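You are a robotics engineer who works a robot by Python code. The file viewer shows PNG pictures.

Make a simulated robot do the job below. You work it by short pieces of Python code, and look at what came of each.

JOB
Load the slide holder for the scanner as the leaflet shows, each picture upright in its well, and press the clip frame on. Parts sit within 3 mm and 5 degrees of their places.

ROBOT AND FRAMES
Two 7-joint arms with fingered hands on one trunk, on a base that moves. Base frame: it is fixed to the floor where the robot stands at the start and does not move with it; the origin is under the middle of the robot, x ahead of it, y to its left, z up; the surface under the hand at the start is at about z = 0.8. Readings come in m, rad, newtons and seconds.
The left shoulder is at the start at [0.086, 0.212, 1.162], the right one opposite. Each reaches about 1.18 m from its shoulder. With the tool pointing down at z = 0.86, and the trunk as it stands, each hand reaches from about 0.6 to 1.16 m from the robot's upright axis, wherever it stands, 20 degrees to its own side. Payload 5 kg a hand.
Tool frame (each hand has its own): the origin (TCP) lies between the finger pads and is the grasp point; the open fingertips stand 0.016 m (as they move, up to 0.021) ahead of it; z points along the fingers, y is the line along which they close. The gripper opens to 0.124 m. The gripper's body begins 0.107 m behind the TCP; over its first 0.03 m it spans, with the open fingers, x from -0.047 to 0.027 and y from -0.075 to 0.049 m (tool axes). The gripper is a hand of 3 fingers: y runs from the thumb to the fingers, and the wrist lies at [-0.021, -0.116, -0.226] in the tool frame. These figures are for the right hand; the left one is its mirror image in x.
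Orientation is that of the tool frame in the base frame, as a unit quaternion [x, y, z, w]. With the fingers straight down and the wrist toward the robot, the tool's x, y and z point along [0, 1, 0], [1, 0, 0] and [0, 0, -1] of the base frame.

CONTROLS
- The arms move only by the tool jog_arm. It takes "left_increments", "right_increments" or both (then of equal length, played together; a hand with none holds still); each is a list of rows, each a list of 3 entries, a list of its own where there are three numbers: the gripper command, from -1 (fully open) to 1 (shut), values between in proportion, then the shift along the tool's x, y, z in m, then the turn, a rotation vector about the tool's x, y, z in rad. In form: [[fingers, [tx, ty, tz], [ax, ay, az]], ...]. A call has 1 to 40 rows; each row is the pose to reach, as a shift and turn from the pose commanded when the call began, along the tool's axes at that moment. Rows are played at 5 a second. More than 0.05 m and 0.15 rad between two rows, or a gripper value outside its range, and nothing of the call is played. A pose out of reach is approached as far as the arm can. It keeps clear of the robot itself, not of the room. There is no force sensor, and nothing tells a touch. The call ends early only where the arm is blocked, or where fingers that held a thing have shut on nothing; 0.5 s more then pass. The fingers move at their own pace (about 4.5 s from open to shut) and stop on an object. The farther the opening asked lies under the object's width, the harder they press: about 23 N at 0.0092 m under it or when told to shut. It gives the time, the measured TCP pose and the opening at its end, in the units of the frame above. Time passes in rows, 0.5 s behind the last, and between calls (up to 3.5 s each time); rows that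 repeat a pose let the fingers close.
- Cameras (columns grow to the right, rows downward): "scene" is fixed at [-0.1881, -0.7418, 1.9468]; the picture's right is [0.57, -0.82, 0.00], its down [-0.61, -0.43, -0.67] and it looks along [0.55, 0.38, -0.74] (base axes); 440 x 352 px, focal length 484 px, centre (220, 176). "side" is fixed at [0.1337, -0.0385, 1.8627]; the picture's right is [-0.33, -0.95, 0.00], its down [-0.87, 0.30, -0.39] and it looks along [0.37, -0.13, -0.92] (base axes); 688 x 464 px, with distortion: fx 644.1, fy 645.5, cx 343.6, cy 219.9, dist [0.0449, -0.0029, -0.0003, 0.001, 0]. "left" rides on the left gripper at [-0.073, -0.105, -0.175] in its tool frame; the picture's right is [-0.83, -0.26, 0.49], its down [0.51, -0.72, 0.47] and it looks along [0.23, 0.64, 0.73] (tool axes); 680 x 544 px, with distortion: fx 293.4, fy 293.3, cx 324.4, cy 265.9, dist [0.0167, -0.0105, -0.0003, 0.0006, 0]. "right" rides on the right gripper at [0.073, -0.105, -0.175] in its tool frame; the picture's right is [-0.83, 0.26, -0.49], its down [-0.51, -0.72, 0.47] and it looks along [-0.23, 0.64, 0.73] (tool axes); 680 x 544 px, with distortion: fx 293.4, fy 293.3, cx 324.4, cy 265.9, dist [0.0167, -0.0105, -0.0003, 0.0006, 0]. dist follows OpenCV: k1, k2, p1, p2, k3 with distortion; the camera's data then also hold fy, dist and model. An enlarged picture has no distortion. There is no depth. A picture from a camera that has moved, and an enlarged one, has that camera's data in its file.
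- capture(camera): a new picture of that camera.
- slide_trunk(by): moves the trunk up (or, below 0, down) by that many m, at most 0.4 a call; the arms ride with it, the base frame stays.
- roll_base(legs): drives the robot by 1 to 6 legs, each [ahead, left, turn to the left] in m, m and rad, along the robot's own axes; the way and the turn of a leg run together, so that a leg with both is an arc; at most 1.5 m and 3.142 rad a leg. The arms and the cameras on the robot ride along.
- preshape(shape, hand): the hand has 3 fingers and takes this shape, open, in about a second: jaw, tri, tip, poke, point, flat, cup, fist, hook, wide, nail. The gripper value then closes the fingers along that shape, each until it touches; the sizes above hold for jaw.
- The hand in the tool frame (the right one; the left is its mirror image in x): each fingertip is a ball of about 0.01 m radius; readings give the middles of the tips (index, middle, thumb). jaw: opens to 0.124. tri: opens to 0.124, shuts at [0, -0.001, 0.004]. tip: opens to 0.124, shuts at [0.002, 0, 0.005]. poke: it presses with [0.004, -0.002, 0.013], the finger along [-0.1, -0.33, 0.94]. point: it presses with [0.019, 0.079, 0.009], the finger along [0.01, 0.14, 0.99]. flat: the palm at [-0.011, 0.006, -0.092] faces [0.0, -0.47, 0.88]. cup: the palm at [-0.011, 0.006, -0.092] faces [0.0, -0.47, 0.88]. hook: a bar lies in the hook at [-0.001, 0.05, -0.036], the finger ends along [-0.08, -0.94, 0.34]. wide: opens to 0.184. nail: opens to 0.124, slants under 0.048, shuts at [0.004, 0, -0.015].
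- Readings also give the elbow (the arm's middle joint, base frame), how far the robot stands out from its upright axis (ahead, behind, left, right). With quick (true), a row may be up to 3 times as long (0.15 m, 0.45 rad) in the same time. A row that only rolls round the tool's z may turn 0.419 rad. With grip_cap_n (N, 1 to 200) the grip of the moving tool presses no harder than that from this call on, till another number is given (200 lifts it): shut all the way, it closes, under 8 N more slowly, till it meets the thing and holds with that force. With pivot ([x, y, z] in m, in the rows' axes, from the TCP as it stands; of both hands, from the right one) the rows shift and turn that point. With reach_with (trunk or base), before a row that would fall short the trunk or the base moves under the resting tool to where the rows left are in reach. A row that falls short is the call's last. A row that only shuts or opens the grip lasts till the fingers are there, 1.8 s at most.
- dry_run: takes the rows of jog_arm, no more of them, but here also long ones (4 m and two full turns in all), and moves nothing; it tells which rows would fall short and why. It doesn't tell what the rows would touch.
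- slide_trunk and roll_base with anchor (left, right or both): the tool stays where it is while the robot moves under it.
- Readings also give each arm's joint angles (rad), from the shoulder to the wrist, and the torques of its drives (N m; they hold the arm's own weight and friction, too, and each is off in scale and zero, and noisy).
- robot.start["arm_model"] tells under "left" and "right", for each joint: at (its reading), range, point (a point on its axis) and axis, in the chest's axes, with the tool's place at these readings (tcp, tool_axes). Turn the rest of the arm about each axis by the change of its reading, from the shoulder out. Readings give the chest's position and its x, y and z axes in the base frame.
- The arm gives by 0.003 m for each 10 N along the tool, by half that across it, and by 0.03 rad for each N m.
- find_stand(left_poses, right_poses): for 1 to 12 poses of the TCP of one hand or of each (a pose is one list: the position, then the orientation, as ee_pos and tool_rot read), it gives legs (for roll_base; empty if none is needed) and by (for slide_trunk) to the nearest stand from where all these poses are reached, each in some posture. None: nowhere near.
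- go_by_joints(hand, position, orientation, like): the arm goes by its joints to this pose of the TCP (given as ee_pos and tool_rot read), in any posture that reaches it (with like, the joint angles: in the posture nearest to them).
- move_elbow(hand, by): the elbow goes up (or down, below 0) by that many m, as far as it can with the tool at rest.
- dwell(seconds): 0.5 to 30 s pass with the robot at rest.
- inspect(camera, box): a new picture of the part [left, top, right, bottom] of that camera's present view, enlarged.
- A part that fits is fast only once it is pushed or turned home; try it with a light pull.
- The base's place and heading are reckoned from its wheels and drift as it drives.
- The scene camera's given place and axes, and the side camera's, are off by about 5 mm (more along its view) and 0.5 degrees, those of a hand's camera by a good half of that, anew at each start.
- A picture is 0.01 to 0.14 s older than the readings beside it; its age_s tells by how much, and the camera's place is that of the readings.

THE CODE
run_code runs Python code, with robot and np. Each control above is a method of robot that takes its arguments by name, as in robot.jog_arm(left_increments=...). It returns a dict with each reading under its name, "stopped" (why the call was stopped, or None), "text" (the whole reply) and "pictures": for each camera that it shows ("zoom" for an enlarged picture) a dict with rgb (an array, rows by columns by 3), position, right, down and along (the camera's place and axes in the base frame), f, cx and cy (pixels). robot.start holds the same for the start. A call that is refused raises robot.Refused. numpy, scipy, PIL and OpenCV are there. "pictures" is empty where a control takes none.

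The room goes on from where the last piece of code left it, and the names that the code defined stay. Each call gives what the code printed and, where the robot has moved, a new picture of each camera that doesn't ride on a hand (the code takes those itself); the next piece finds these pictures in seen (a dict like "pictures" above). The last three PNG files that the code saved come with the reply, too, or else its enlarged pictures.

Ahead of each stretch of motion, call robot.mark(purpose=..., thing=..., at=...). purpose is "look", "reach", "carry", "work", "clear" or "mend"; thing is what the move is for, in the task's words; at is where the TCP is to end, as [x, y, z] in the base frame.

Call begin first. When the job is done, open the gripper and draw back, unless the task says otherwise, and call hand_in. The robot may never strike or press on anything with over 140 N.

Request:
begin()

```text
The code runs in /workdir/runs/start0.
time_s: 0.0
left_ee_pos: [0.717, 0.1744, 1.0913]
left_tool_rot: [0.708, 0.707, 0.0, 0.0]
left_width: 0.1237
left_shape: jaw
left_fingertips: [[-0.0093, 0.0709, 0.0043], [0.0159, 0.0718, 0.0053], [0.0001, -0.0718, 0.0024]]
left_joint angles: [1.646, 0.609, -0.55, 2.054, 0.822, -2.011, 0.794]
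left_joint torques: [34.03, 4.5, 11.35, 4.23, -0.71, 1.22, 0.04]
left_elbow: [0.4568, 0.4715, 0.9989]
right_ee_pos: [0.5471, -0.4231, 1.067]
right_tool_rot: [0.707, 0.707, 0.001, 0.0]
right_width: 0.1235
right_shape: jaw
right_fingertips: [[0.0084, 0.0713, 0.0036], [-0.0163, 0.0725, 0.0049], [-0.0004, -0.0719, 0.0023]]
right_joint angles: [0.445, 1.428, 0.553, 2.313, 1.347, -1.482, 0.663]
right_joint torques: [13.53, 32.05, 14.13, -1.3, -0.53, 1.17, 0.32]
right_elbow: [0.1103, -0.6874, 1.1097]
trunk travel left (down, up): [-0.355, 0.208]
robot x, y, heading: [-0.0005, -0.002, -0.005]
stands out: [0.813, 0.283, 0.562, 0.775]
chest position: [0.0684, 0.0003, 1.1741]
chest axes: [[0.8452, 0.0, -0.5344], [0.0, 1.0, 0.0], [0.5344, 0.0, 0.8452]]
at 0 s; pictures: scene, side
```

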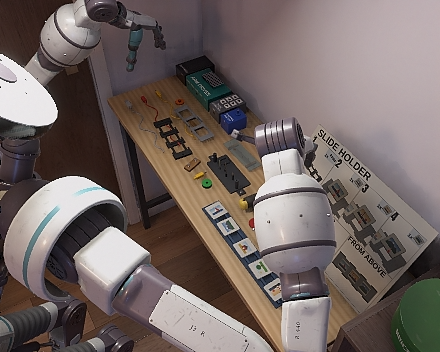

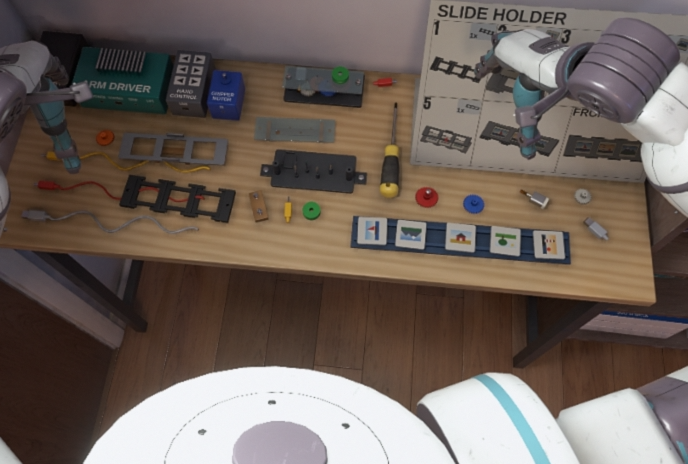

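```python
from PIL import Image
import json
print(robot.start.keys())
def save(p,name):
    Image.fromarray(np.asarray(p['rgb']).astype(np.uint8)).save(name)
def insp(cam,box,name=None):
    r=robot.inspect(camera=cam,box=box)
    p=r['pictures']['zoom']
    if name: save(p,name)
    return p
a=insp('side',[410,0,688,190],'a.png')
b=insp('scene',[290,110,440,320],'b.png')
c=insp('side',[340,190,590,280],'c.png')
print({k:(v if k!='rgb' else v.shape) for k,v in a.items()})
print({k:(v if k!='rgb' else v.shape) for k,v in robot.start['pictures']['side'].items()})
print(robot.start['arm_model'])
```

```text
dict_keys(['stopped', 'text', 'time_s', 'left_ee_pos', 'left_tool_rot', 'left_width', 'left_shape', 'left_fingertips', 'left_joint angles', 'left_joint torques', 'left_elbow', 'right_ee_pos', 'right_tool_rot', 'right_width', 'right_shape', 'right_fingertips', 'right_joint angles', 'right_joint torques', 'right_elbow', 'trunk travel left (down, up)', 'robot x, y, heading', 'stands out', 'chest position', 'chest axes', 'pictures', 'arm_model'])
{'position': array([ 0.1337, -0.0385,  1.8627]), 'right': array([-0.3256, -0.9455,  0.    ]), 'down': array([-0.8713,  0.3   , -0.3884]), 'along': array([ 0.3673, -0.1265, -0.9215]), 'f': 1565.6, 'cx': -149.0, 'cy': 530.0, 'age_s': 0.106, 'rgb': (459, 688, 3)}
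{'position': array([ 0.1337, -0.0385,  1.8627]), 'right': array([-0.3256, -0.9455,  0.    ]), 'down': array([-0.8713,  0.3   , -0.3884]), 'along': array([ 0.3673, -0.1265, -0.9215]), 'f': 644.1, 'cx': 343.6, 'cy': 219.9, 'fy': 645.5, 'dist': array([ 0.0449, -0.0029, -0.0003,  0.001 ,  0.    ]), 'model': 'radial', 'age_s': 0.106, 'rgb': (464, 688, 3)}
{'left': {'at': [1.64672, 0.60877, -0.5496, 2.05355, 0.82188, -2.0101, 0.79343], 'range': [[-1.15192, 2.96706], [-0.40143, 2.56563], [-2.56563, 2.56563], [0.03491, 2.51327], [-2.86234, 2.86234], [-2.00713, 2.00713], [-3.00197, 3.00197]], 'point': [[0.02, 0.1279, 0.0], [0.02, 0.2117, 0.0], [0.1374, 0.2938, 0.0089], [0.4197, 0.4699, 0.0611], [0.4251, 0.3898, 0.1828], [0.3731, 0.1961, 0.4063], [0.4246, 0.1962, 0.3869]], 'axis': [[0.0, -1.0, 0.0], [-0.0758, 0.0, 0.9971], [-0.818, -0.5719, -0.0622], [0.5259, -0.6995, -0.4839], [0.1731, 0.645, -0.7443], [-0.2519, -0.7016, -0.6666], [-0.9354, -0.0002, 0.3536]], 'slides': [False, False, False, False, False, False, False], 'tcp': [0.5915, 0.1748, 0.2776], 'tool_axes': [[-0.0003, 1.0, -0.0003], [0.8453, 0.0004, 0.5342], [0.5342, -0.0001, -0.8453]]}, 'right': {'at': [0.44454, 1.42716, 0.55275, 2.31239, 1.34705, -1.48196, 0.6627], 'range': [[-1.15192, 2.96706], [-0.40143, 2.56563], [-2.56563, 2.56563], [0.03491, 2.51327], [-2.86234, 2.86234], [-2.00713, 2.00713], [-3.00197, 3.00197]], 'point': [[0.02, -0.128, 0.0], [0.02, -0.2117, 0.0], [0.0288, -0.3538, -0.0186], [0.069, -0.6879, -0.0319], [0.1348, -0.6293, 0.0843], [0.2429, -0.4452, 0.2955], [0.2944, -0.4452, 0.276]], 'axis': [[0.0, -1.0, 0.0], [-0.9028, 0.0, -0.43], [0.0616, -0.9897, -0.1293], [-0.8362, -0.1219, 0.5347], [0.3602, 0.6131, 0.7031], [0.2177, -0.7882, 0.5757], [0.9355, 0.0003, -0.3534]], 'slides': [False, False, False, False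, False, False, False], 'tcp': [0.4613, -0.4238, 0.1667], 'tool_axes': [[-0.0003, 1.0, -0.0002], [0.8452, 0.0004, 0.5345], [0.5345, 0.0, -0.8452]]}}
at 0 s; pictures: a.png, b.png, c.png
```

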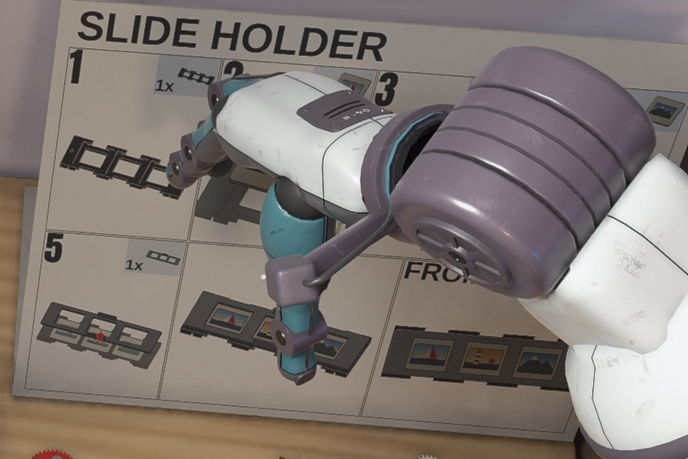

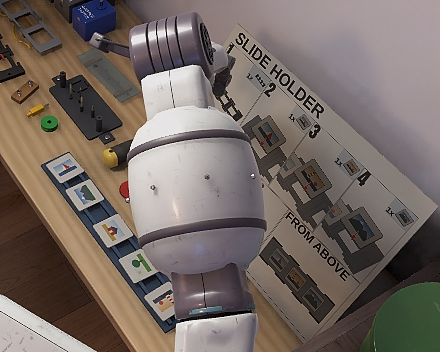

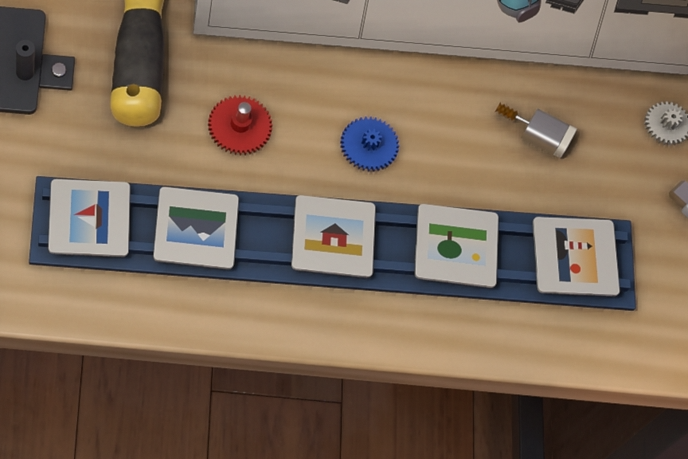

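```python
a=insp('side',[110,120,250,235],'a.png')
r=robot.capture(camera='right'); pr=r['pictures']['right']; save(pr,'b.png')
r=robot.capture(camera='left'); pl=r['pictures']['left']; save(pl,'c.png')
print({k:(v if k!='rgb' else v.shape) for k,v in pr.items()})
```

```text
{'position': array([ 0.4428, -0.3503,  1.2433]), 'right': array([ 0.2622, -0.8302,  0.4918]), 'down': array([-0.7209, -0.5073, -0.4721]), 'along': array([ 0.6415, -0.2308, -0.7316]), 'f': 293.4, 'cx': 324.4, 'cy': 265.9, 'fy': 293.3, 'dist': array([ 0.0167, -0.0105, -0.0003,  0.0006,  0.    ]), 'model': 'radial', 'age_s': 0.111, 'rgb': (544, 680, 3)}
at 0 s; pictures: a.png, b.png, c.png
```

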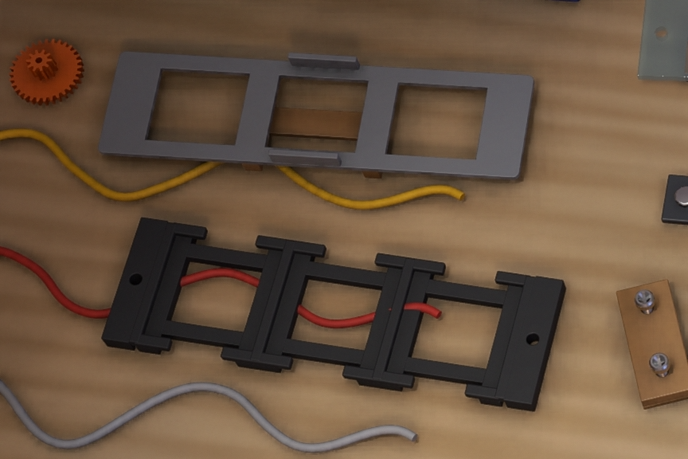

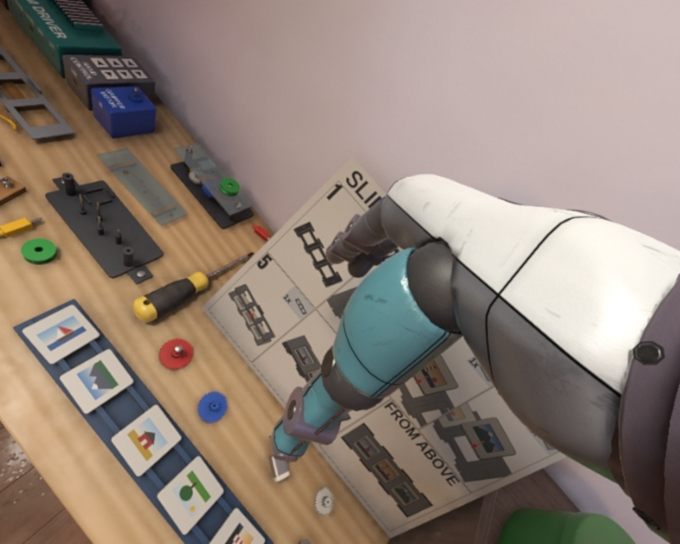

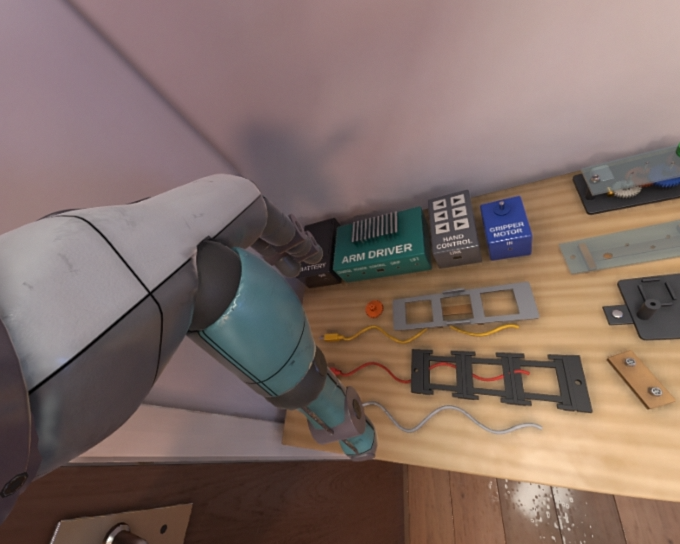

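```python
a=insp('side',[415,90,505,160],'a.png')
b=insp('side',[560,105,650,175],'b.png')
c=insp('side',[475,100,565,170],'c.png')
```

```text
at 0 s; pictures: a.png, b.png, c.png
```

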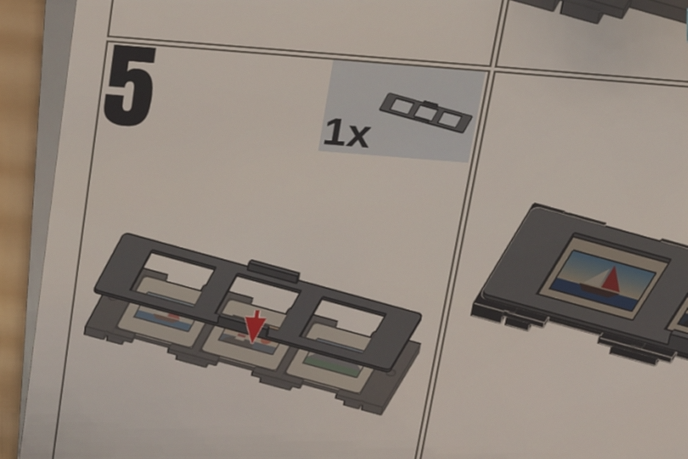

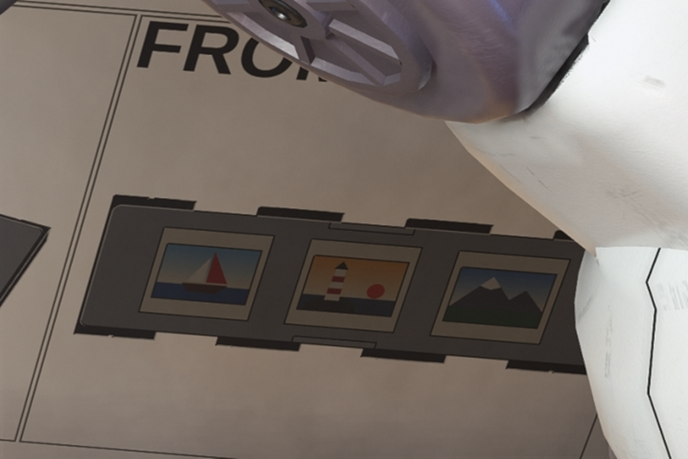

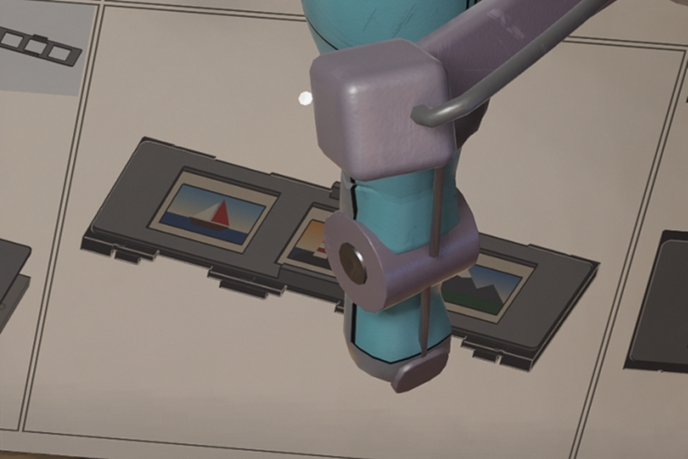

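```python
a=insp('scene',[310,150,400,222],'a.png')
b=insp('scene',[330,195,440,310],'b.png')
c=insp('right',[330,330,530,530],'c.png')
```

```text
at 0 s; pictures: a.png, b.png, c.png
```

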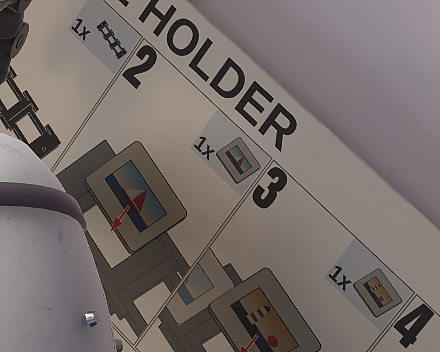

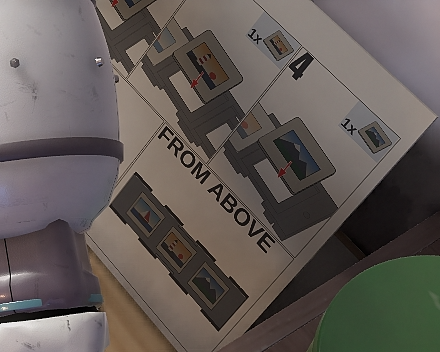

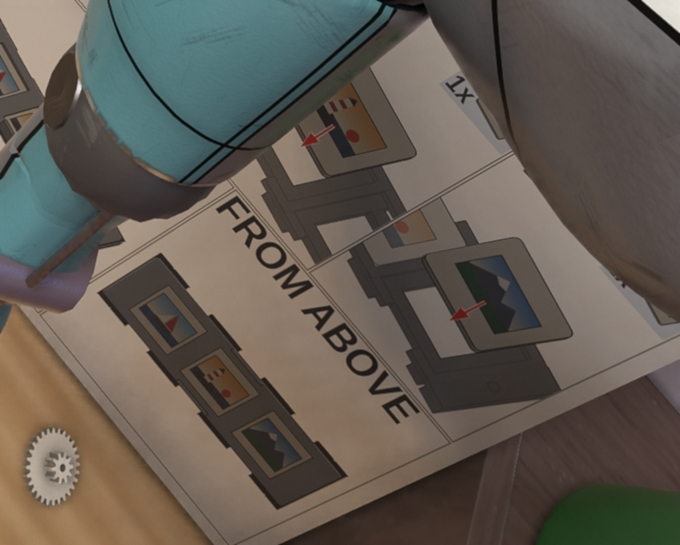

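```python
a=insp('left',[380,260,560,360],'a.png')
b=insp('left',[400,320,610,440],'b.png')
c=insp('scene',[145,95,225,165],'c.png')
```

```text
at 0 s; pictures: a.png, b.png, c.png
```

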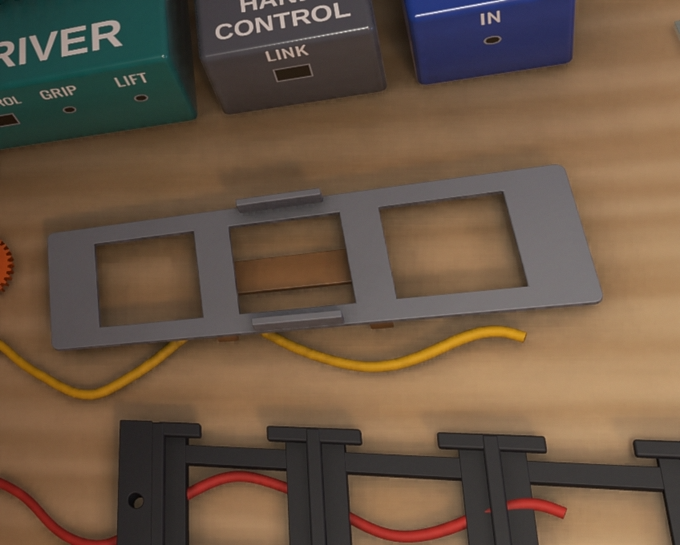

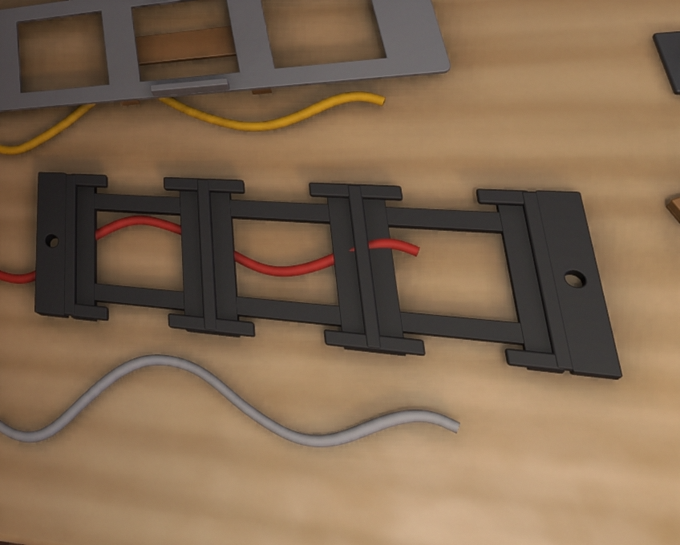

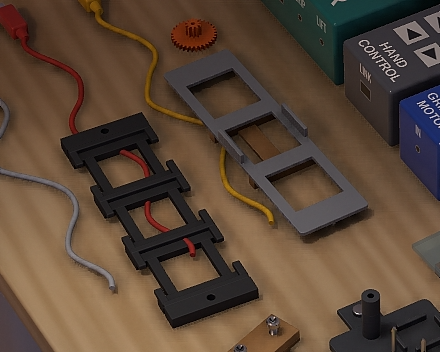

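```python
import cv2
from scipy.spatial.transform import Rotation as Rot
def axes(p): return np.stack([p['right'],p['down'],p['along']],1).astype(float)
def ray(p,uv):
    uv=np.asarray(uv,float).reshape(-1,2)
    if 'dist' in p:
        K=np.array([[p['f'],0,p['cx']],[0,p.get('fy',p['f']),p['cy']],[0,0,1]])
        n=cv2.undistortPoints(uv.reshape(-1,1,2),K,np.asarray(p['dist'],float)).reshape(-1,2)
    else:
        n=(uv-[p['cx'],p['cy']])/p['f']
    d=np.c_[n,np.ones(len(n))]@axes(p).T
    return d/np.linalg.norm(d,axis=1,keepdims=True)
def proj(p,X):
    X=np.asarray(X,float).reshape(-1,3)
    c=(X-p['position'])@axes(p)
    x=c[:,0]/c[:,2]; y=c[:,1]/c[:,2]
    if 'dist' in p:
        k1,k2,p1,p2,k3=p['dist']; r2=x*x+y*y; s=1+k1*r2+k2*r2*r2+k3*r2**3
        x,y=x*s+2*p1*x*y+p2*(r2+2*x*x), y*s+p1*(r2+2*y*y)+2*p2*x*y
    return np.c_[p['f']*x+p['cx'],p.get('fy',p['f'])*y+p['cy']]
def onz(p,uv,z):
    d=ray(p,uv); t=(z-p['position'][2])/d[:,2]
    return p['position']+d*t[:,None]
def tri(obs):
    A=np.zeros((3,3));b=np.zeros(3)
    for p,uv in obs:
        d=ray(p,uv)[0]; M=np.eye(3)-np.outer(d,d); A+=M; b+=M@p['position']
    X=np.linalg.solve(A,b)
    res=[np.linalg.norm(np.cross(X-p['position'],ray(p,uv)[0])) for p,uv in obs]
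    return X,res
np.set_printoptions(precision=4,suppress=True,linewidth=150)
Z={}
Z['sH']=insp('side',[115,160,240,240],'a.png')
Z['lH1']=insp('left',[400,330,515,420],'b.png')
Z['lH2']=insp('left',[490,335,605,425],'c.png')
for k in Z: print(k,Z[k]['f'],Z[k]['cx'],Z[k]['cy'])
```

```text
sH 3570.7 1261.4 339.0
lH1 1748.9 -448.7 -375.1
lH2 1745.0 -978.1 -402.6
at 0 s; pictures: a.png, b.png, c.png
```

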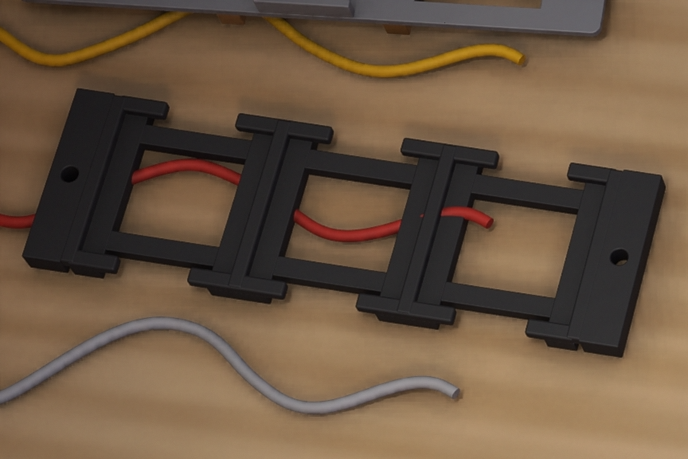

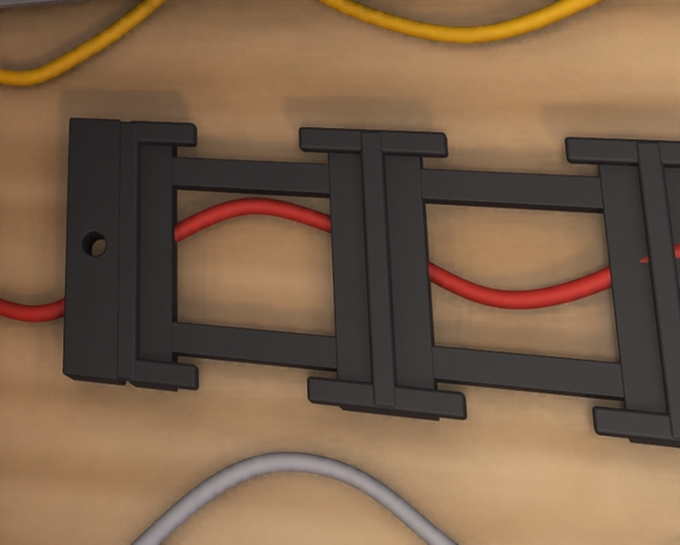

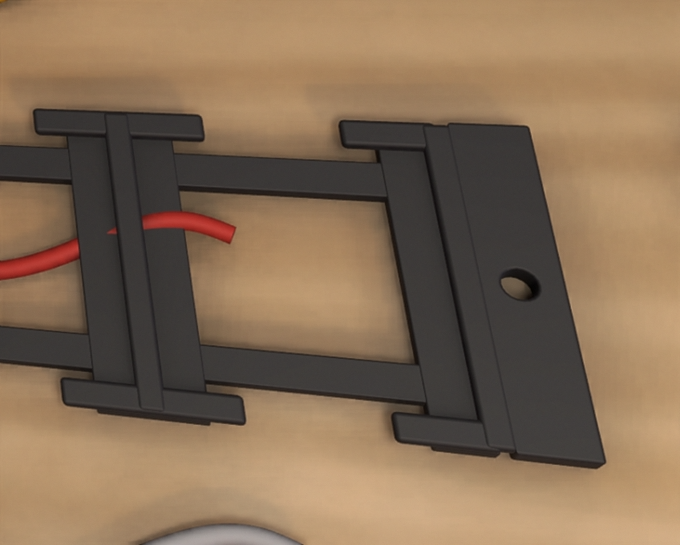

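```python
for n,o in dict(FL=[('sH',(78,89)),('lH1',(70,118))],NL=[('sH',(23,257)),('lH1',(63,373))],hL=[('sH',(70,174)),('lH1',(94,243))],
   FR=[('sH',(664,175)),('lH2',(528,126))],NR=[('sH',(625,346)),('lH2',(605,461))],hR=[('sH',(619,257)),('lH2',(519,285))]).items():
    print(n,tri([(Z[k],uv) for k,uv in o]))
def up(p,name,s=2,gamma=0.6):
    im=np.asarray(p['rgb']).astype(np.float32)/255
    im=(im**gamma*255).astype(np.uint8)
    Image.fromarray(cv2.resize(im,None,fx=s,fy=s,interpolation=cv2.INTER_CUBIC)).save(name)
Z['cH']=insp('scene',[140,108,213,166]); up(Z['cH'],'a.png')
Z['cF']=insp('scene',[160,95,233,153]); up(Z['cF'],'b.png')
Z['sF']=insp('side',[116,112,231,189]); up(Z['sF'],'c.png',1.5,0.8)
```

```text
FL (array([0.7932, 0.1657, 0.7628]), [np.float64(0.00021142373887242635), np.float64(0.00021142373887251268)])
NL (array([0.7306, 0.1948, 0.7738]), [np.float64(0.001210869531718322), np.float64(0.0012108695317182212)])
hL (array([0.7575, 0.1737, 0.7708]), [np.float64(0.0005565068783822375), np.float64(0.0005565068783822899)])
FR (array([ 0.6844, -0.0188,  0.788 ]), [np.float64(0.0020520228088413716), np.float64(0.0020520228088414163)])
NR (array([0.6286, 0.0104, 0.7865]), [np.float64(0.0009018847968445661), np.float64(0.0009018847968446284)])
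hR (array([0.6593, 0.0032, 0.7893]), [np.float64(0.0018365808889016567), np.float64(0.0018365808889015867)])
at 0 s; pictures: a.png, b.png, c.png
```

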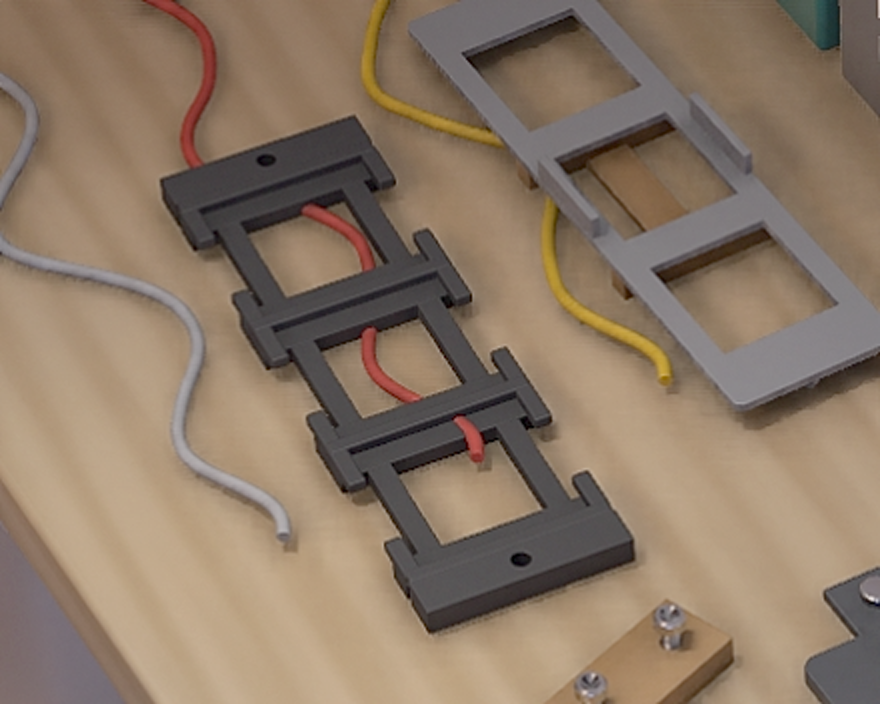

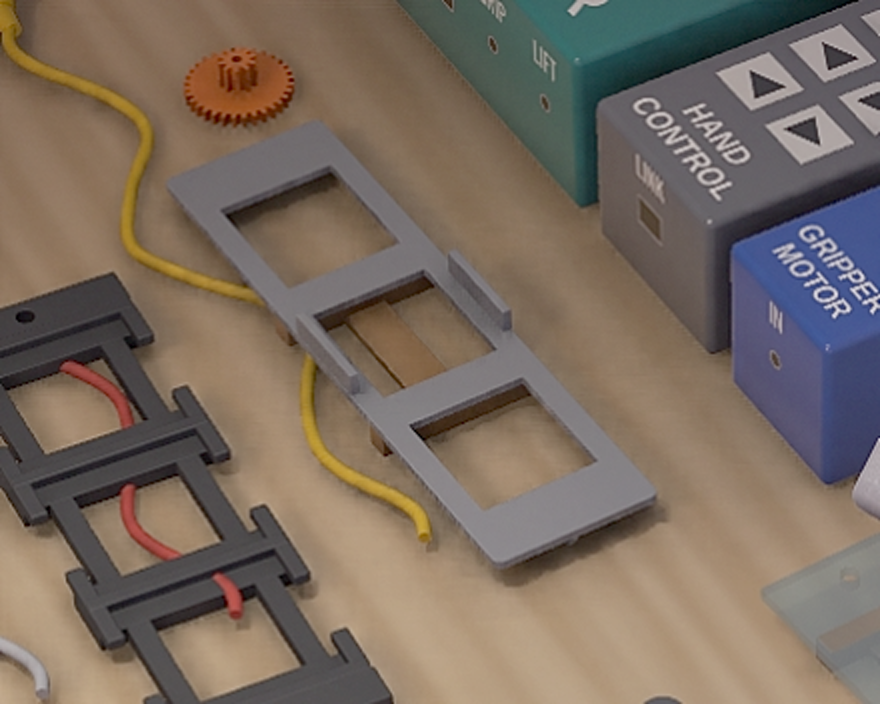

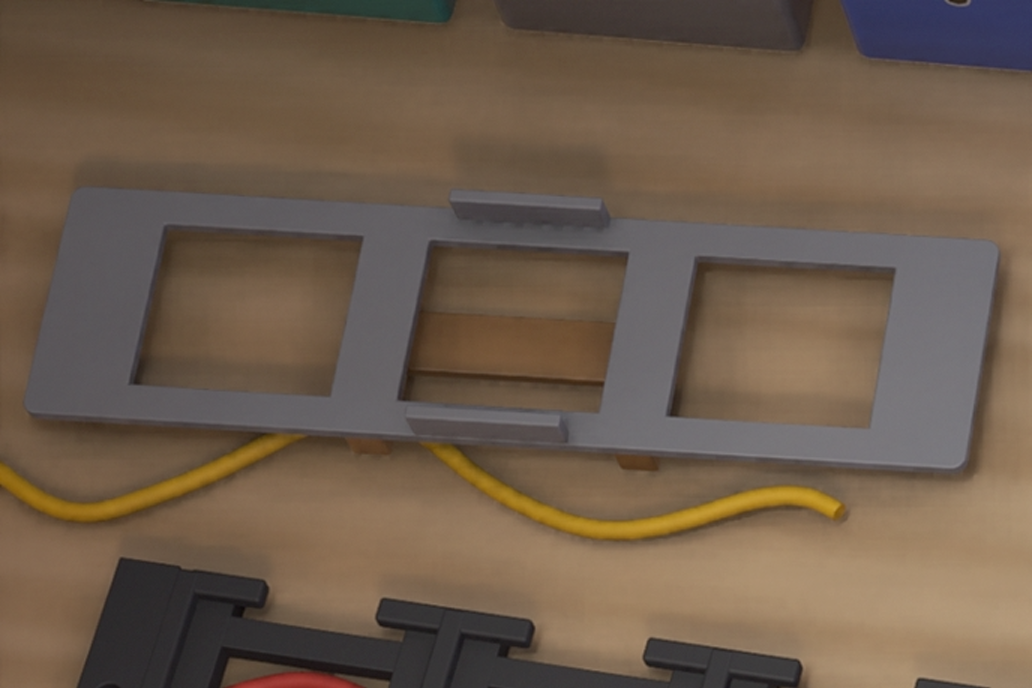

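```python
Z['sR1']=insp('side',[340,195,455,272]); up(Z['sR1'],'a.png',1.5,0.8)
Z['cR1']=insp('scene',[185,190,258,248]); up(Z['cR1'],'b.png',2,0.8)
Z['rR1']=insp('right',[5,290,165,418]); up(Z['rR1'],'c.png',1.5,0.8)
```

```text
at 0 s; pictures: a.png, b.png, c.png
```

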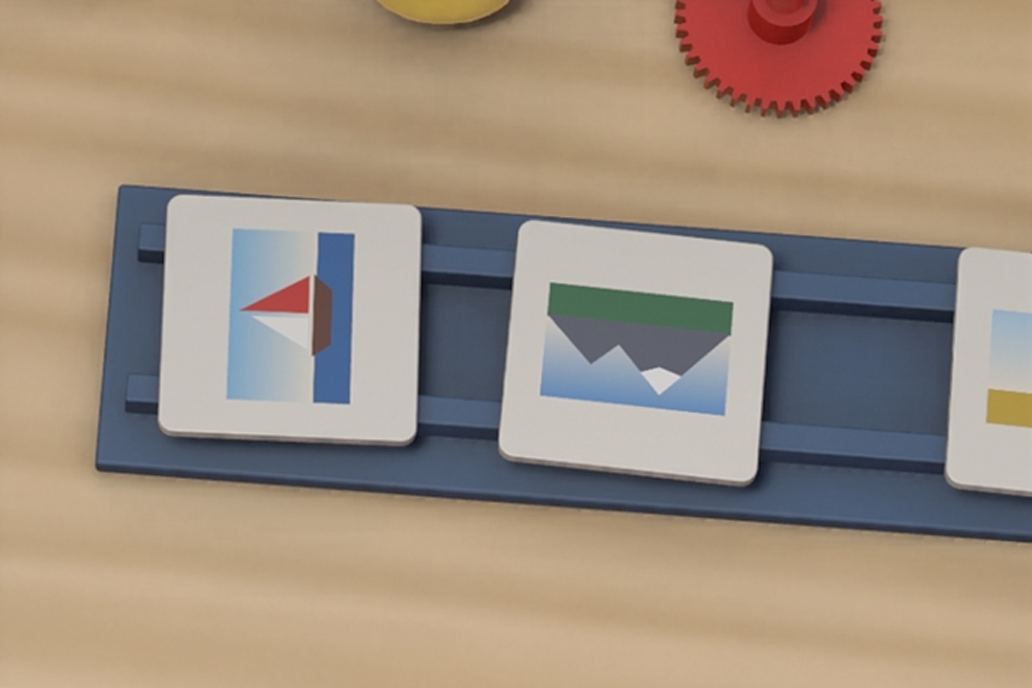

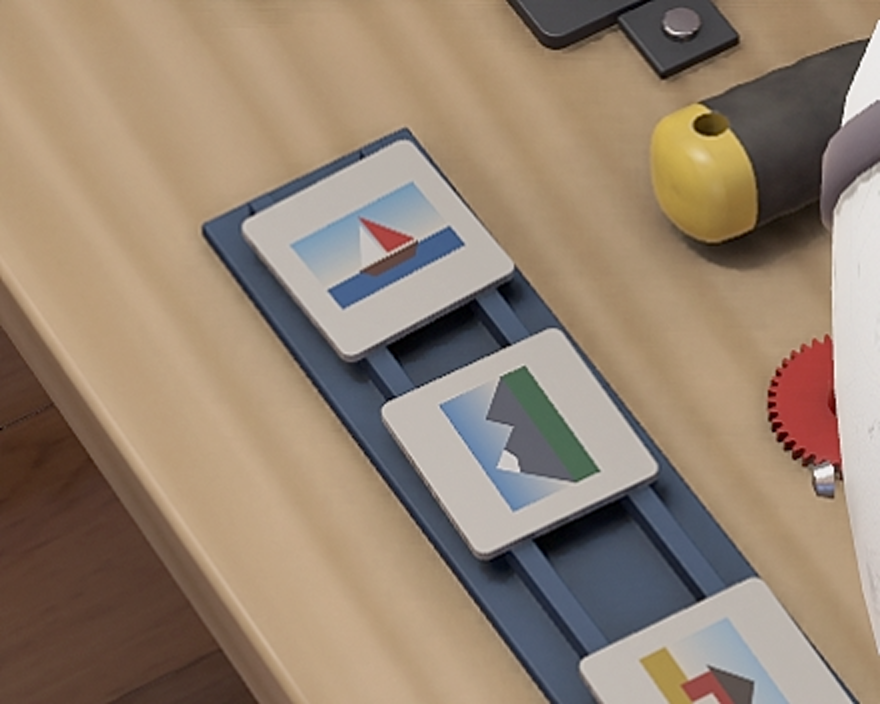

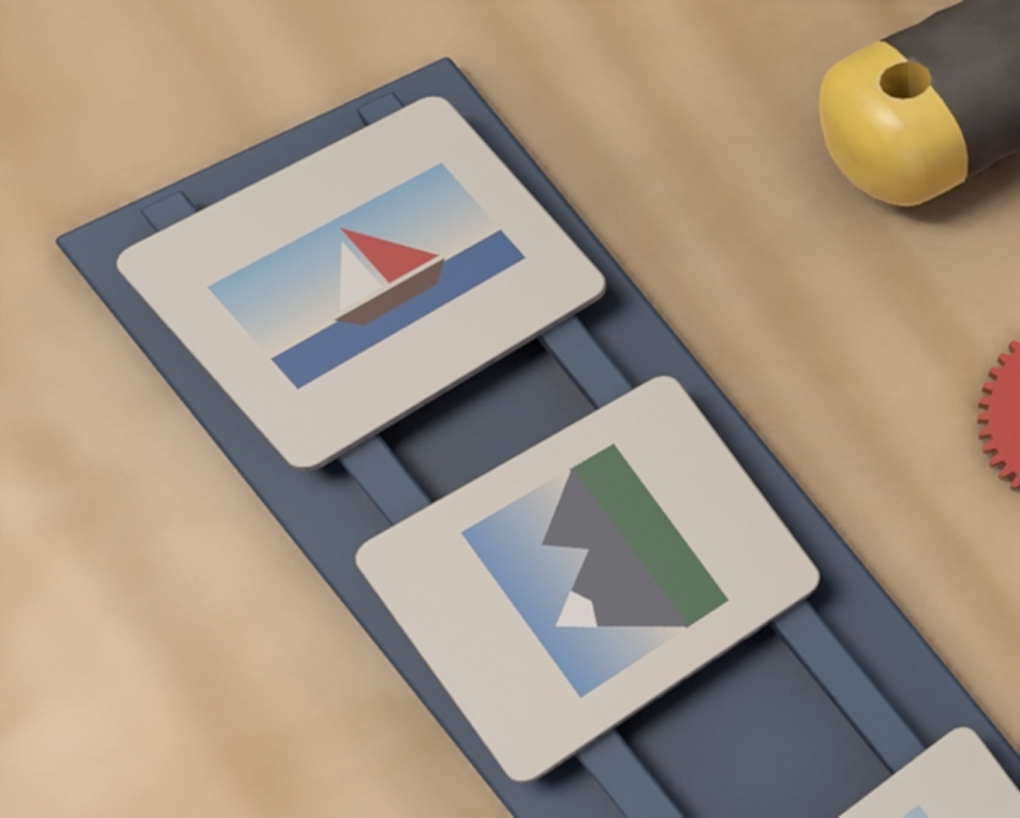

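```python
Z['sR2']=insp('side',[475,205,590,282]); up(Z['sR2'],'a.png',1.5,0.8)
Z['cR2']=insp('scene',[228,252,301,310]); up(Z['cR2'],'b.png',2,0.8)
Z['rR2']=insp('right',[100,400,280,544]); up(Z['rR2'],'c.png',1.5,0.8)
```

```text
at 0 s; pictures: a.png, b.png, c.png
```

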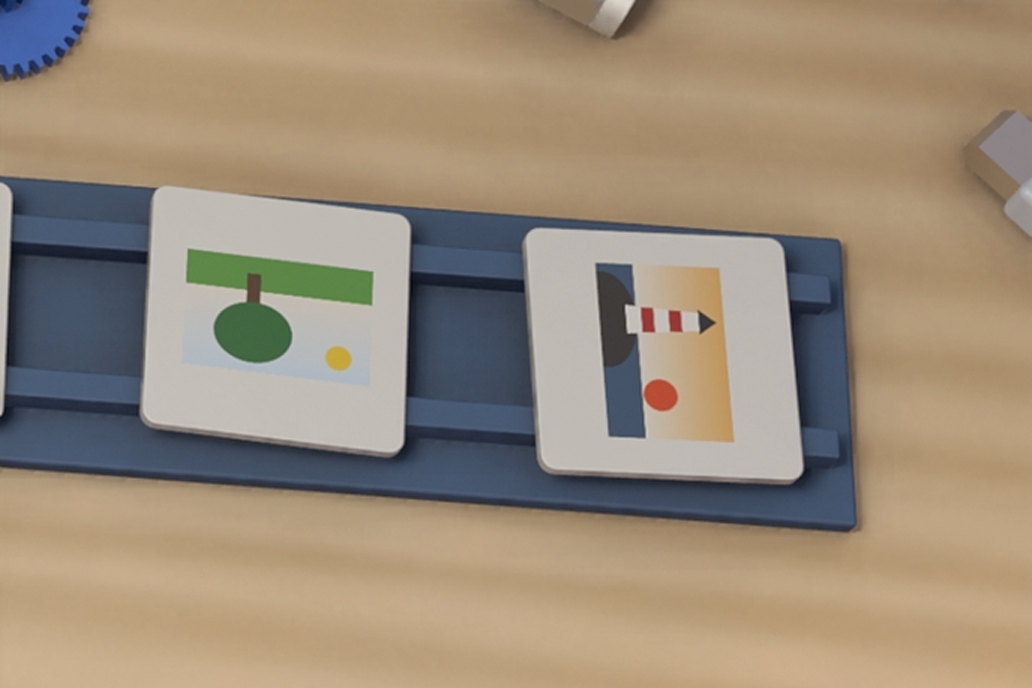

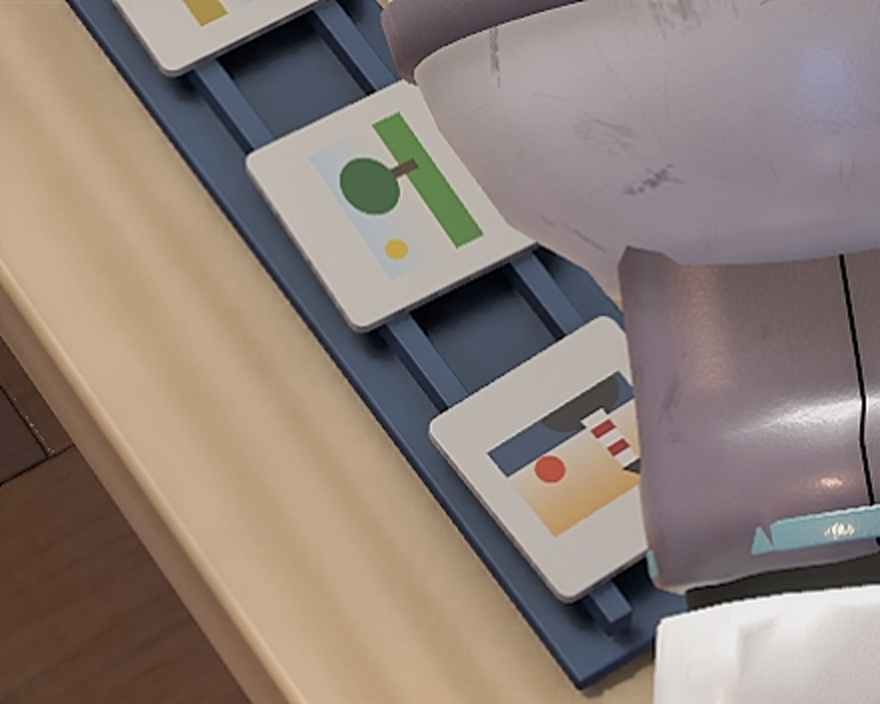

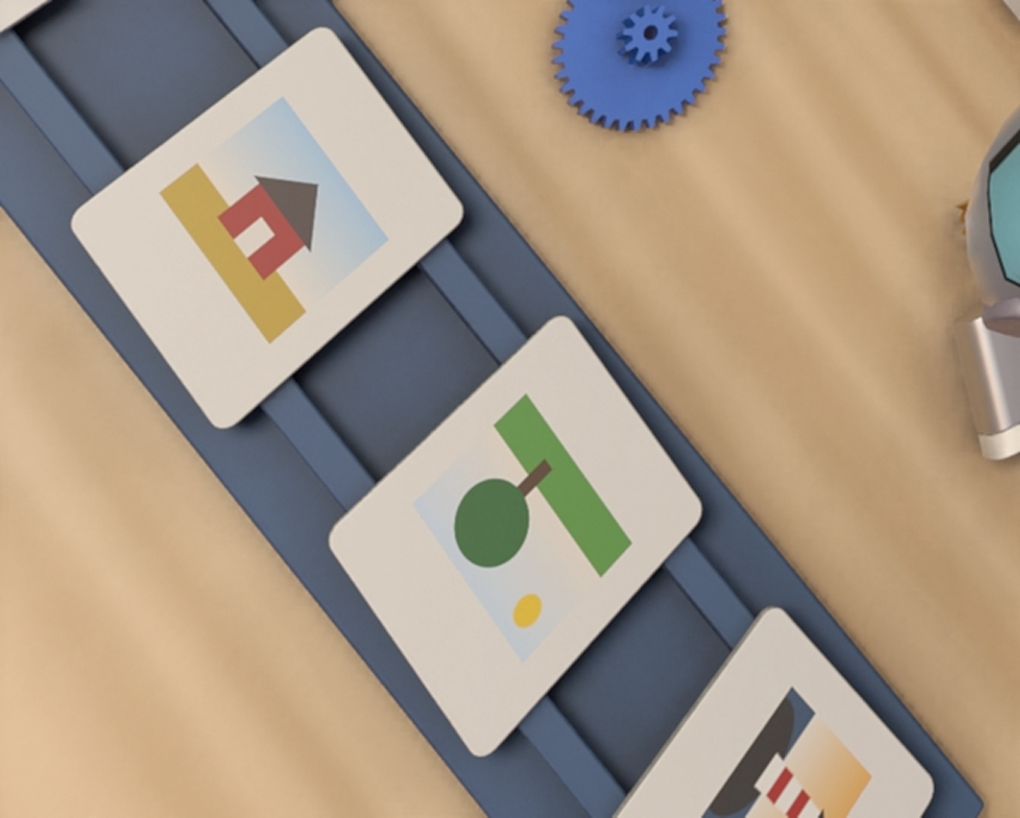

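```python
Z['lF']=insp('left',[385,250,545,378]); up(Z['lF'],'a.png',1.5,0.8)
Z['rF']=insp('right',[0,60,190,212]); up(Z['rF'],'b.png',1.5,0.8)
Z['lB']=insp('left',[540,300,680,412]); up(Z['lB'],'c.png',1.5,0.8)
```

```text
at 0 s; pictures: a.png, b.png, c.png
```

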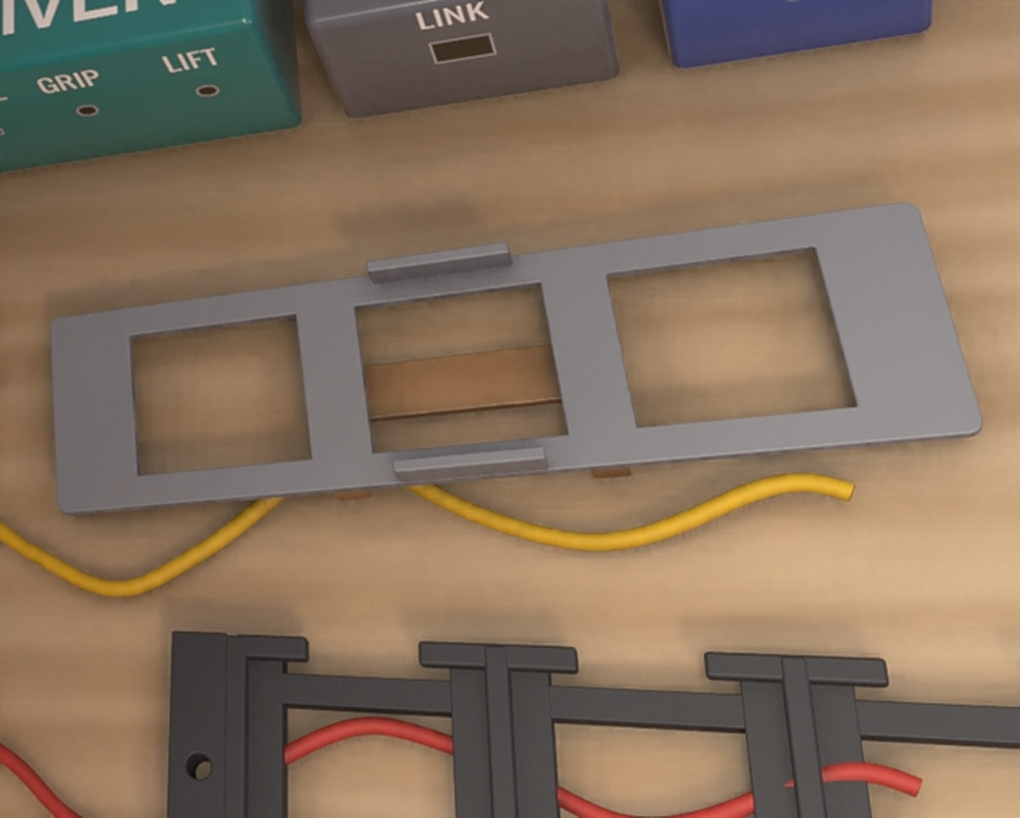

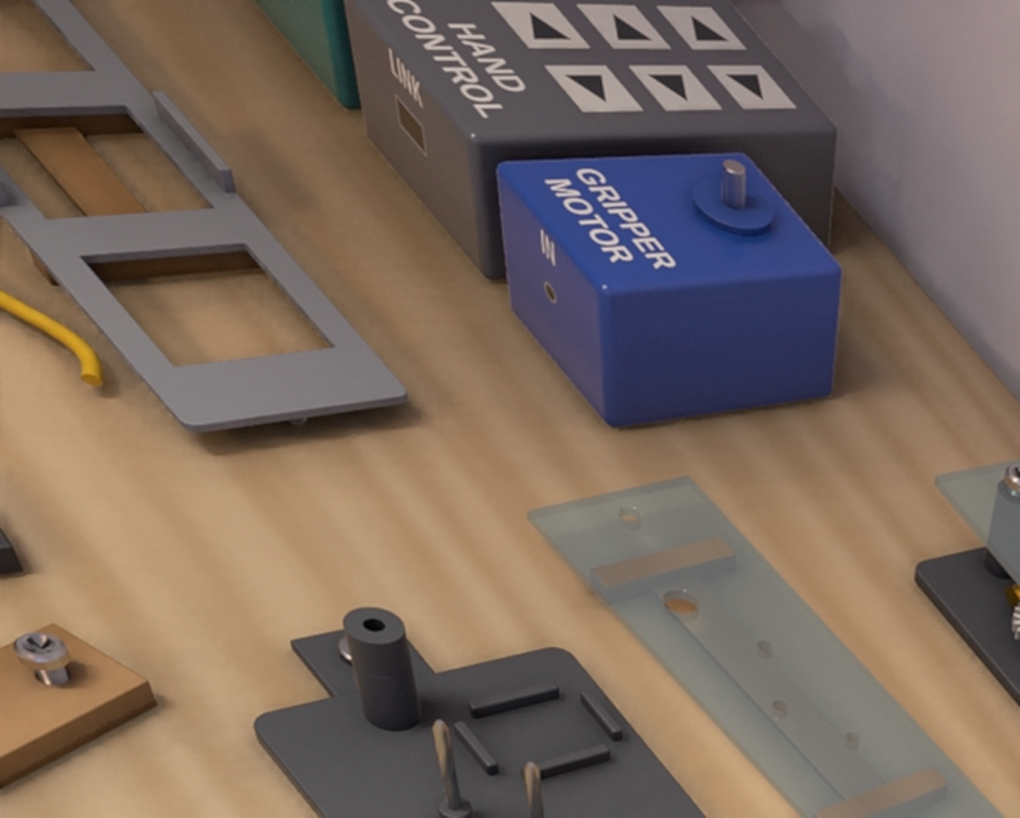

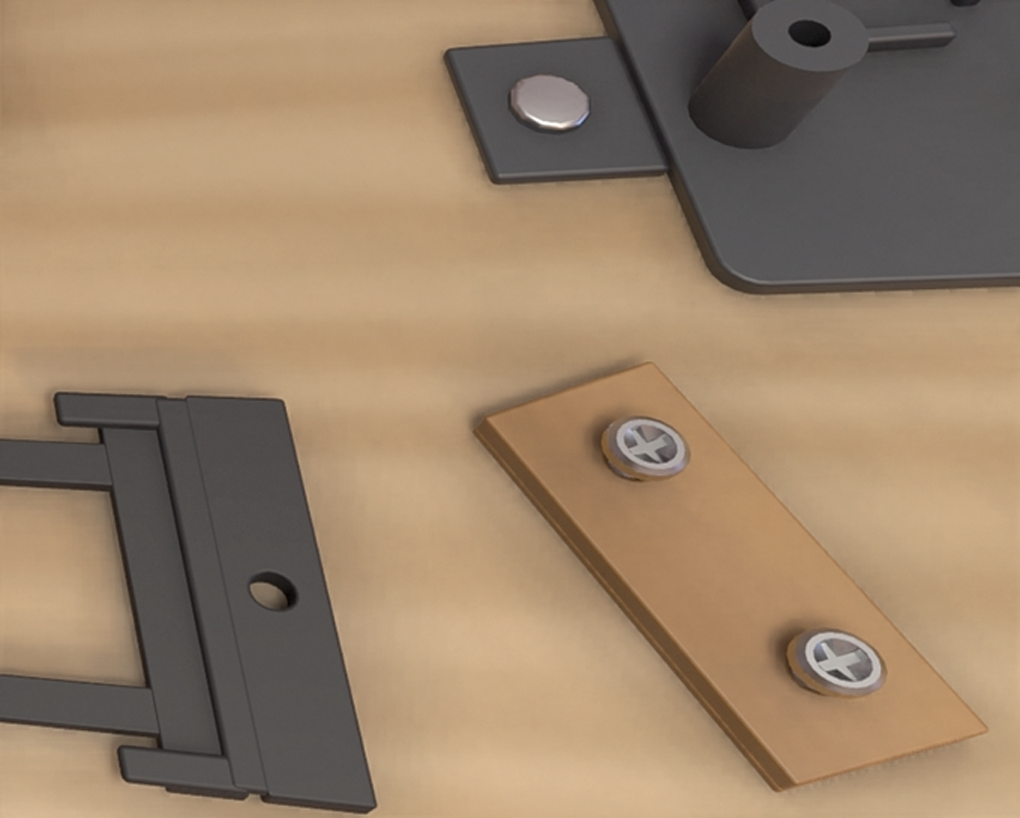

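```python
Z['sB']=insp('side',[245,140,375,227]); up(Z['sB'],'a.png',1.5,0.8)
Z['cB']=insp('scene',[180,143,253,201]); up(Z['cB'],'b.png',2,0.8)
Z['rB']=insp('right',[0,160,170,296]); up(Z['rB'],'c.png',1.5,0.8)
```

```text
at 0 s; pictures: a.png, b.png, c.png
```

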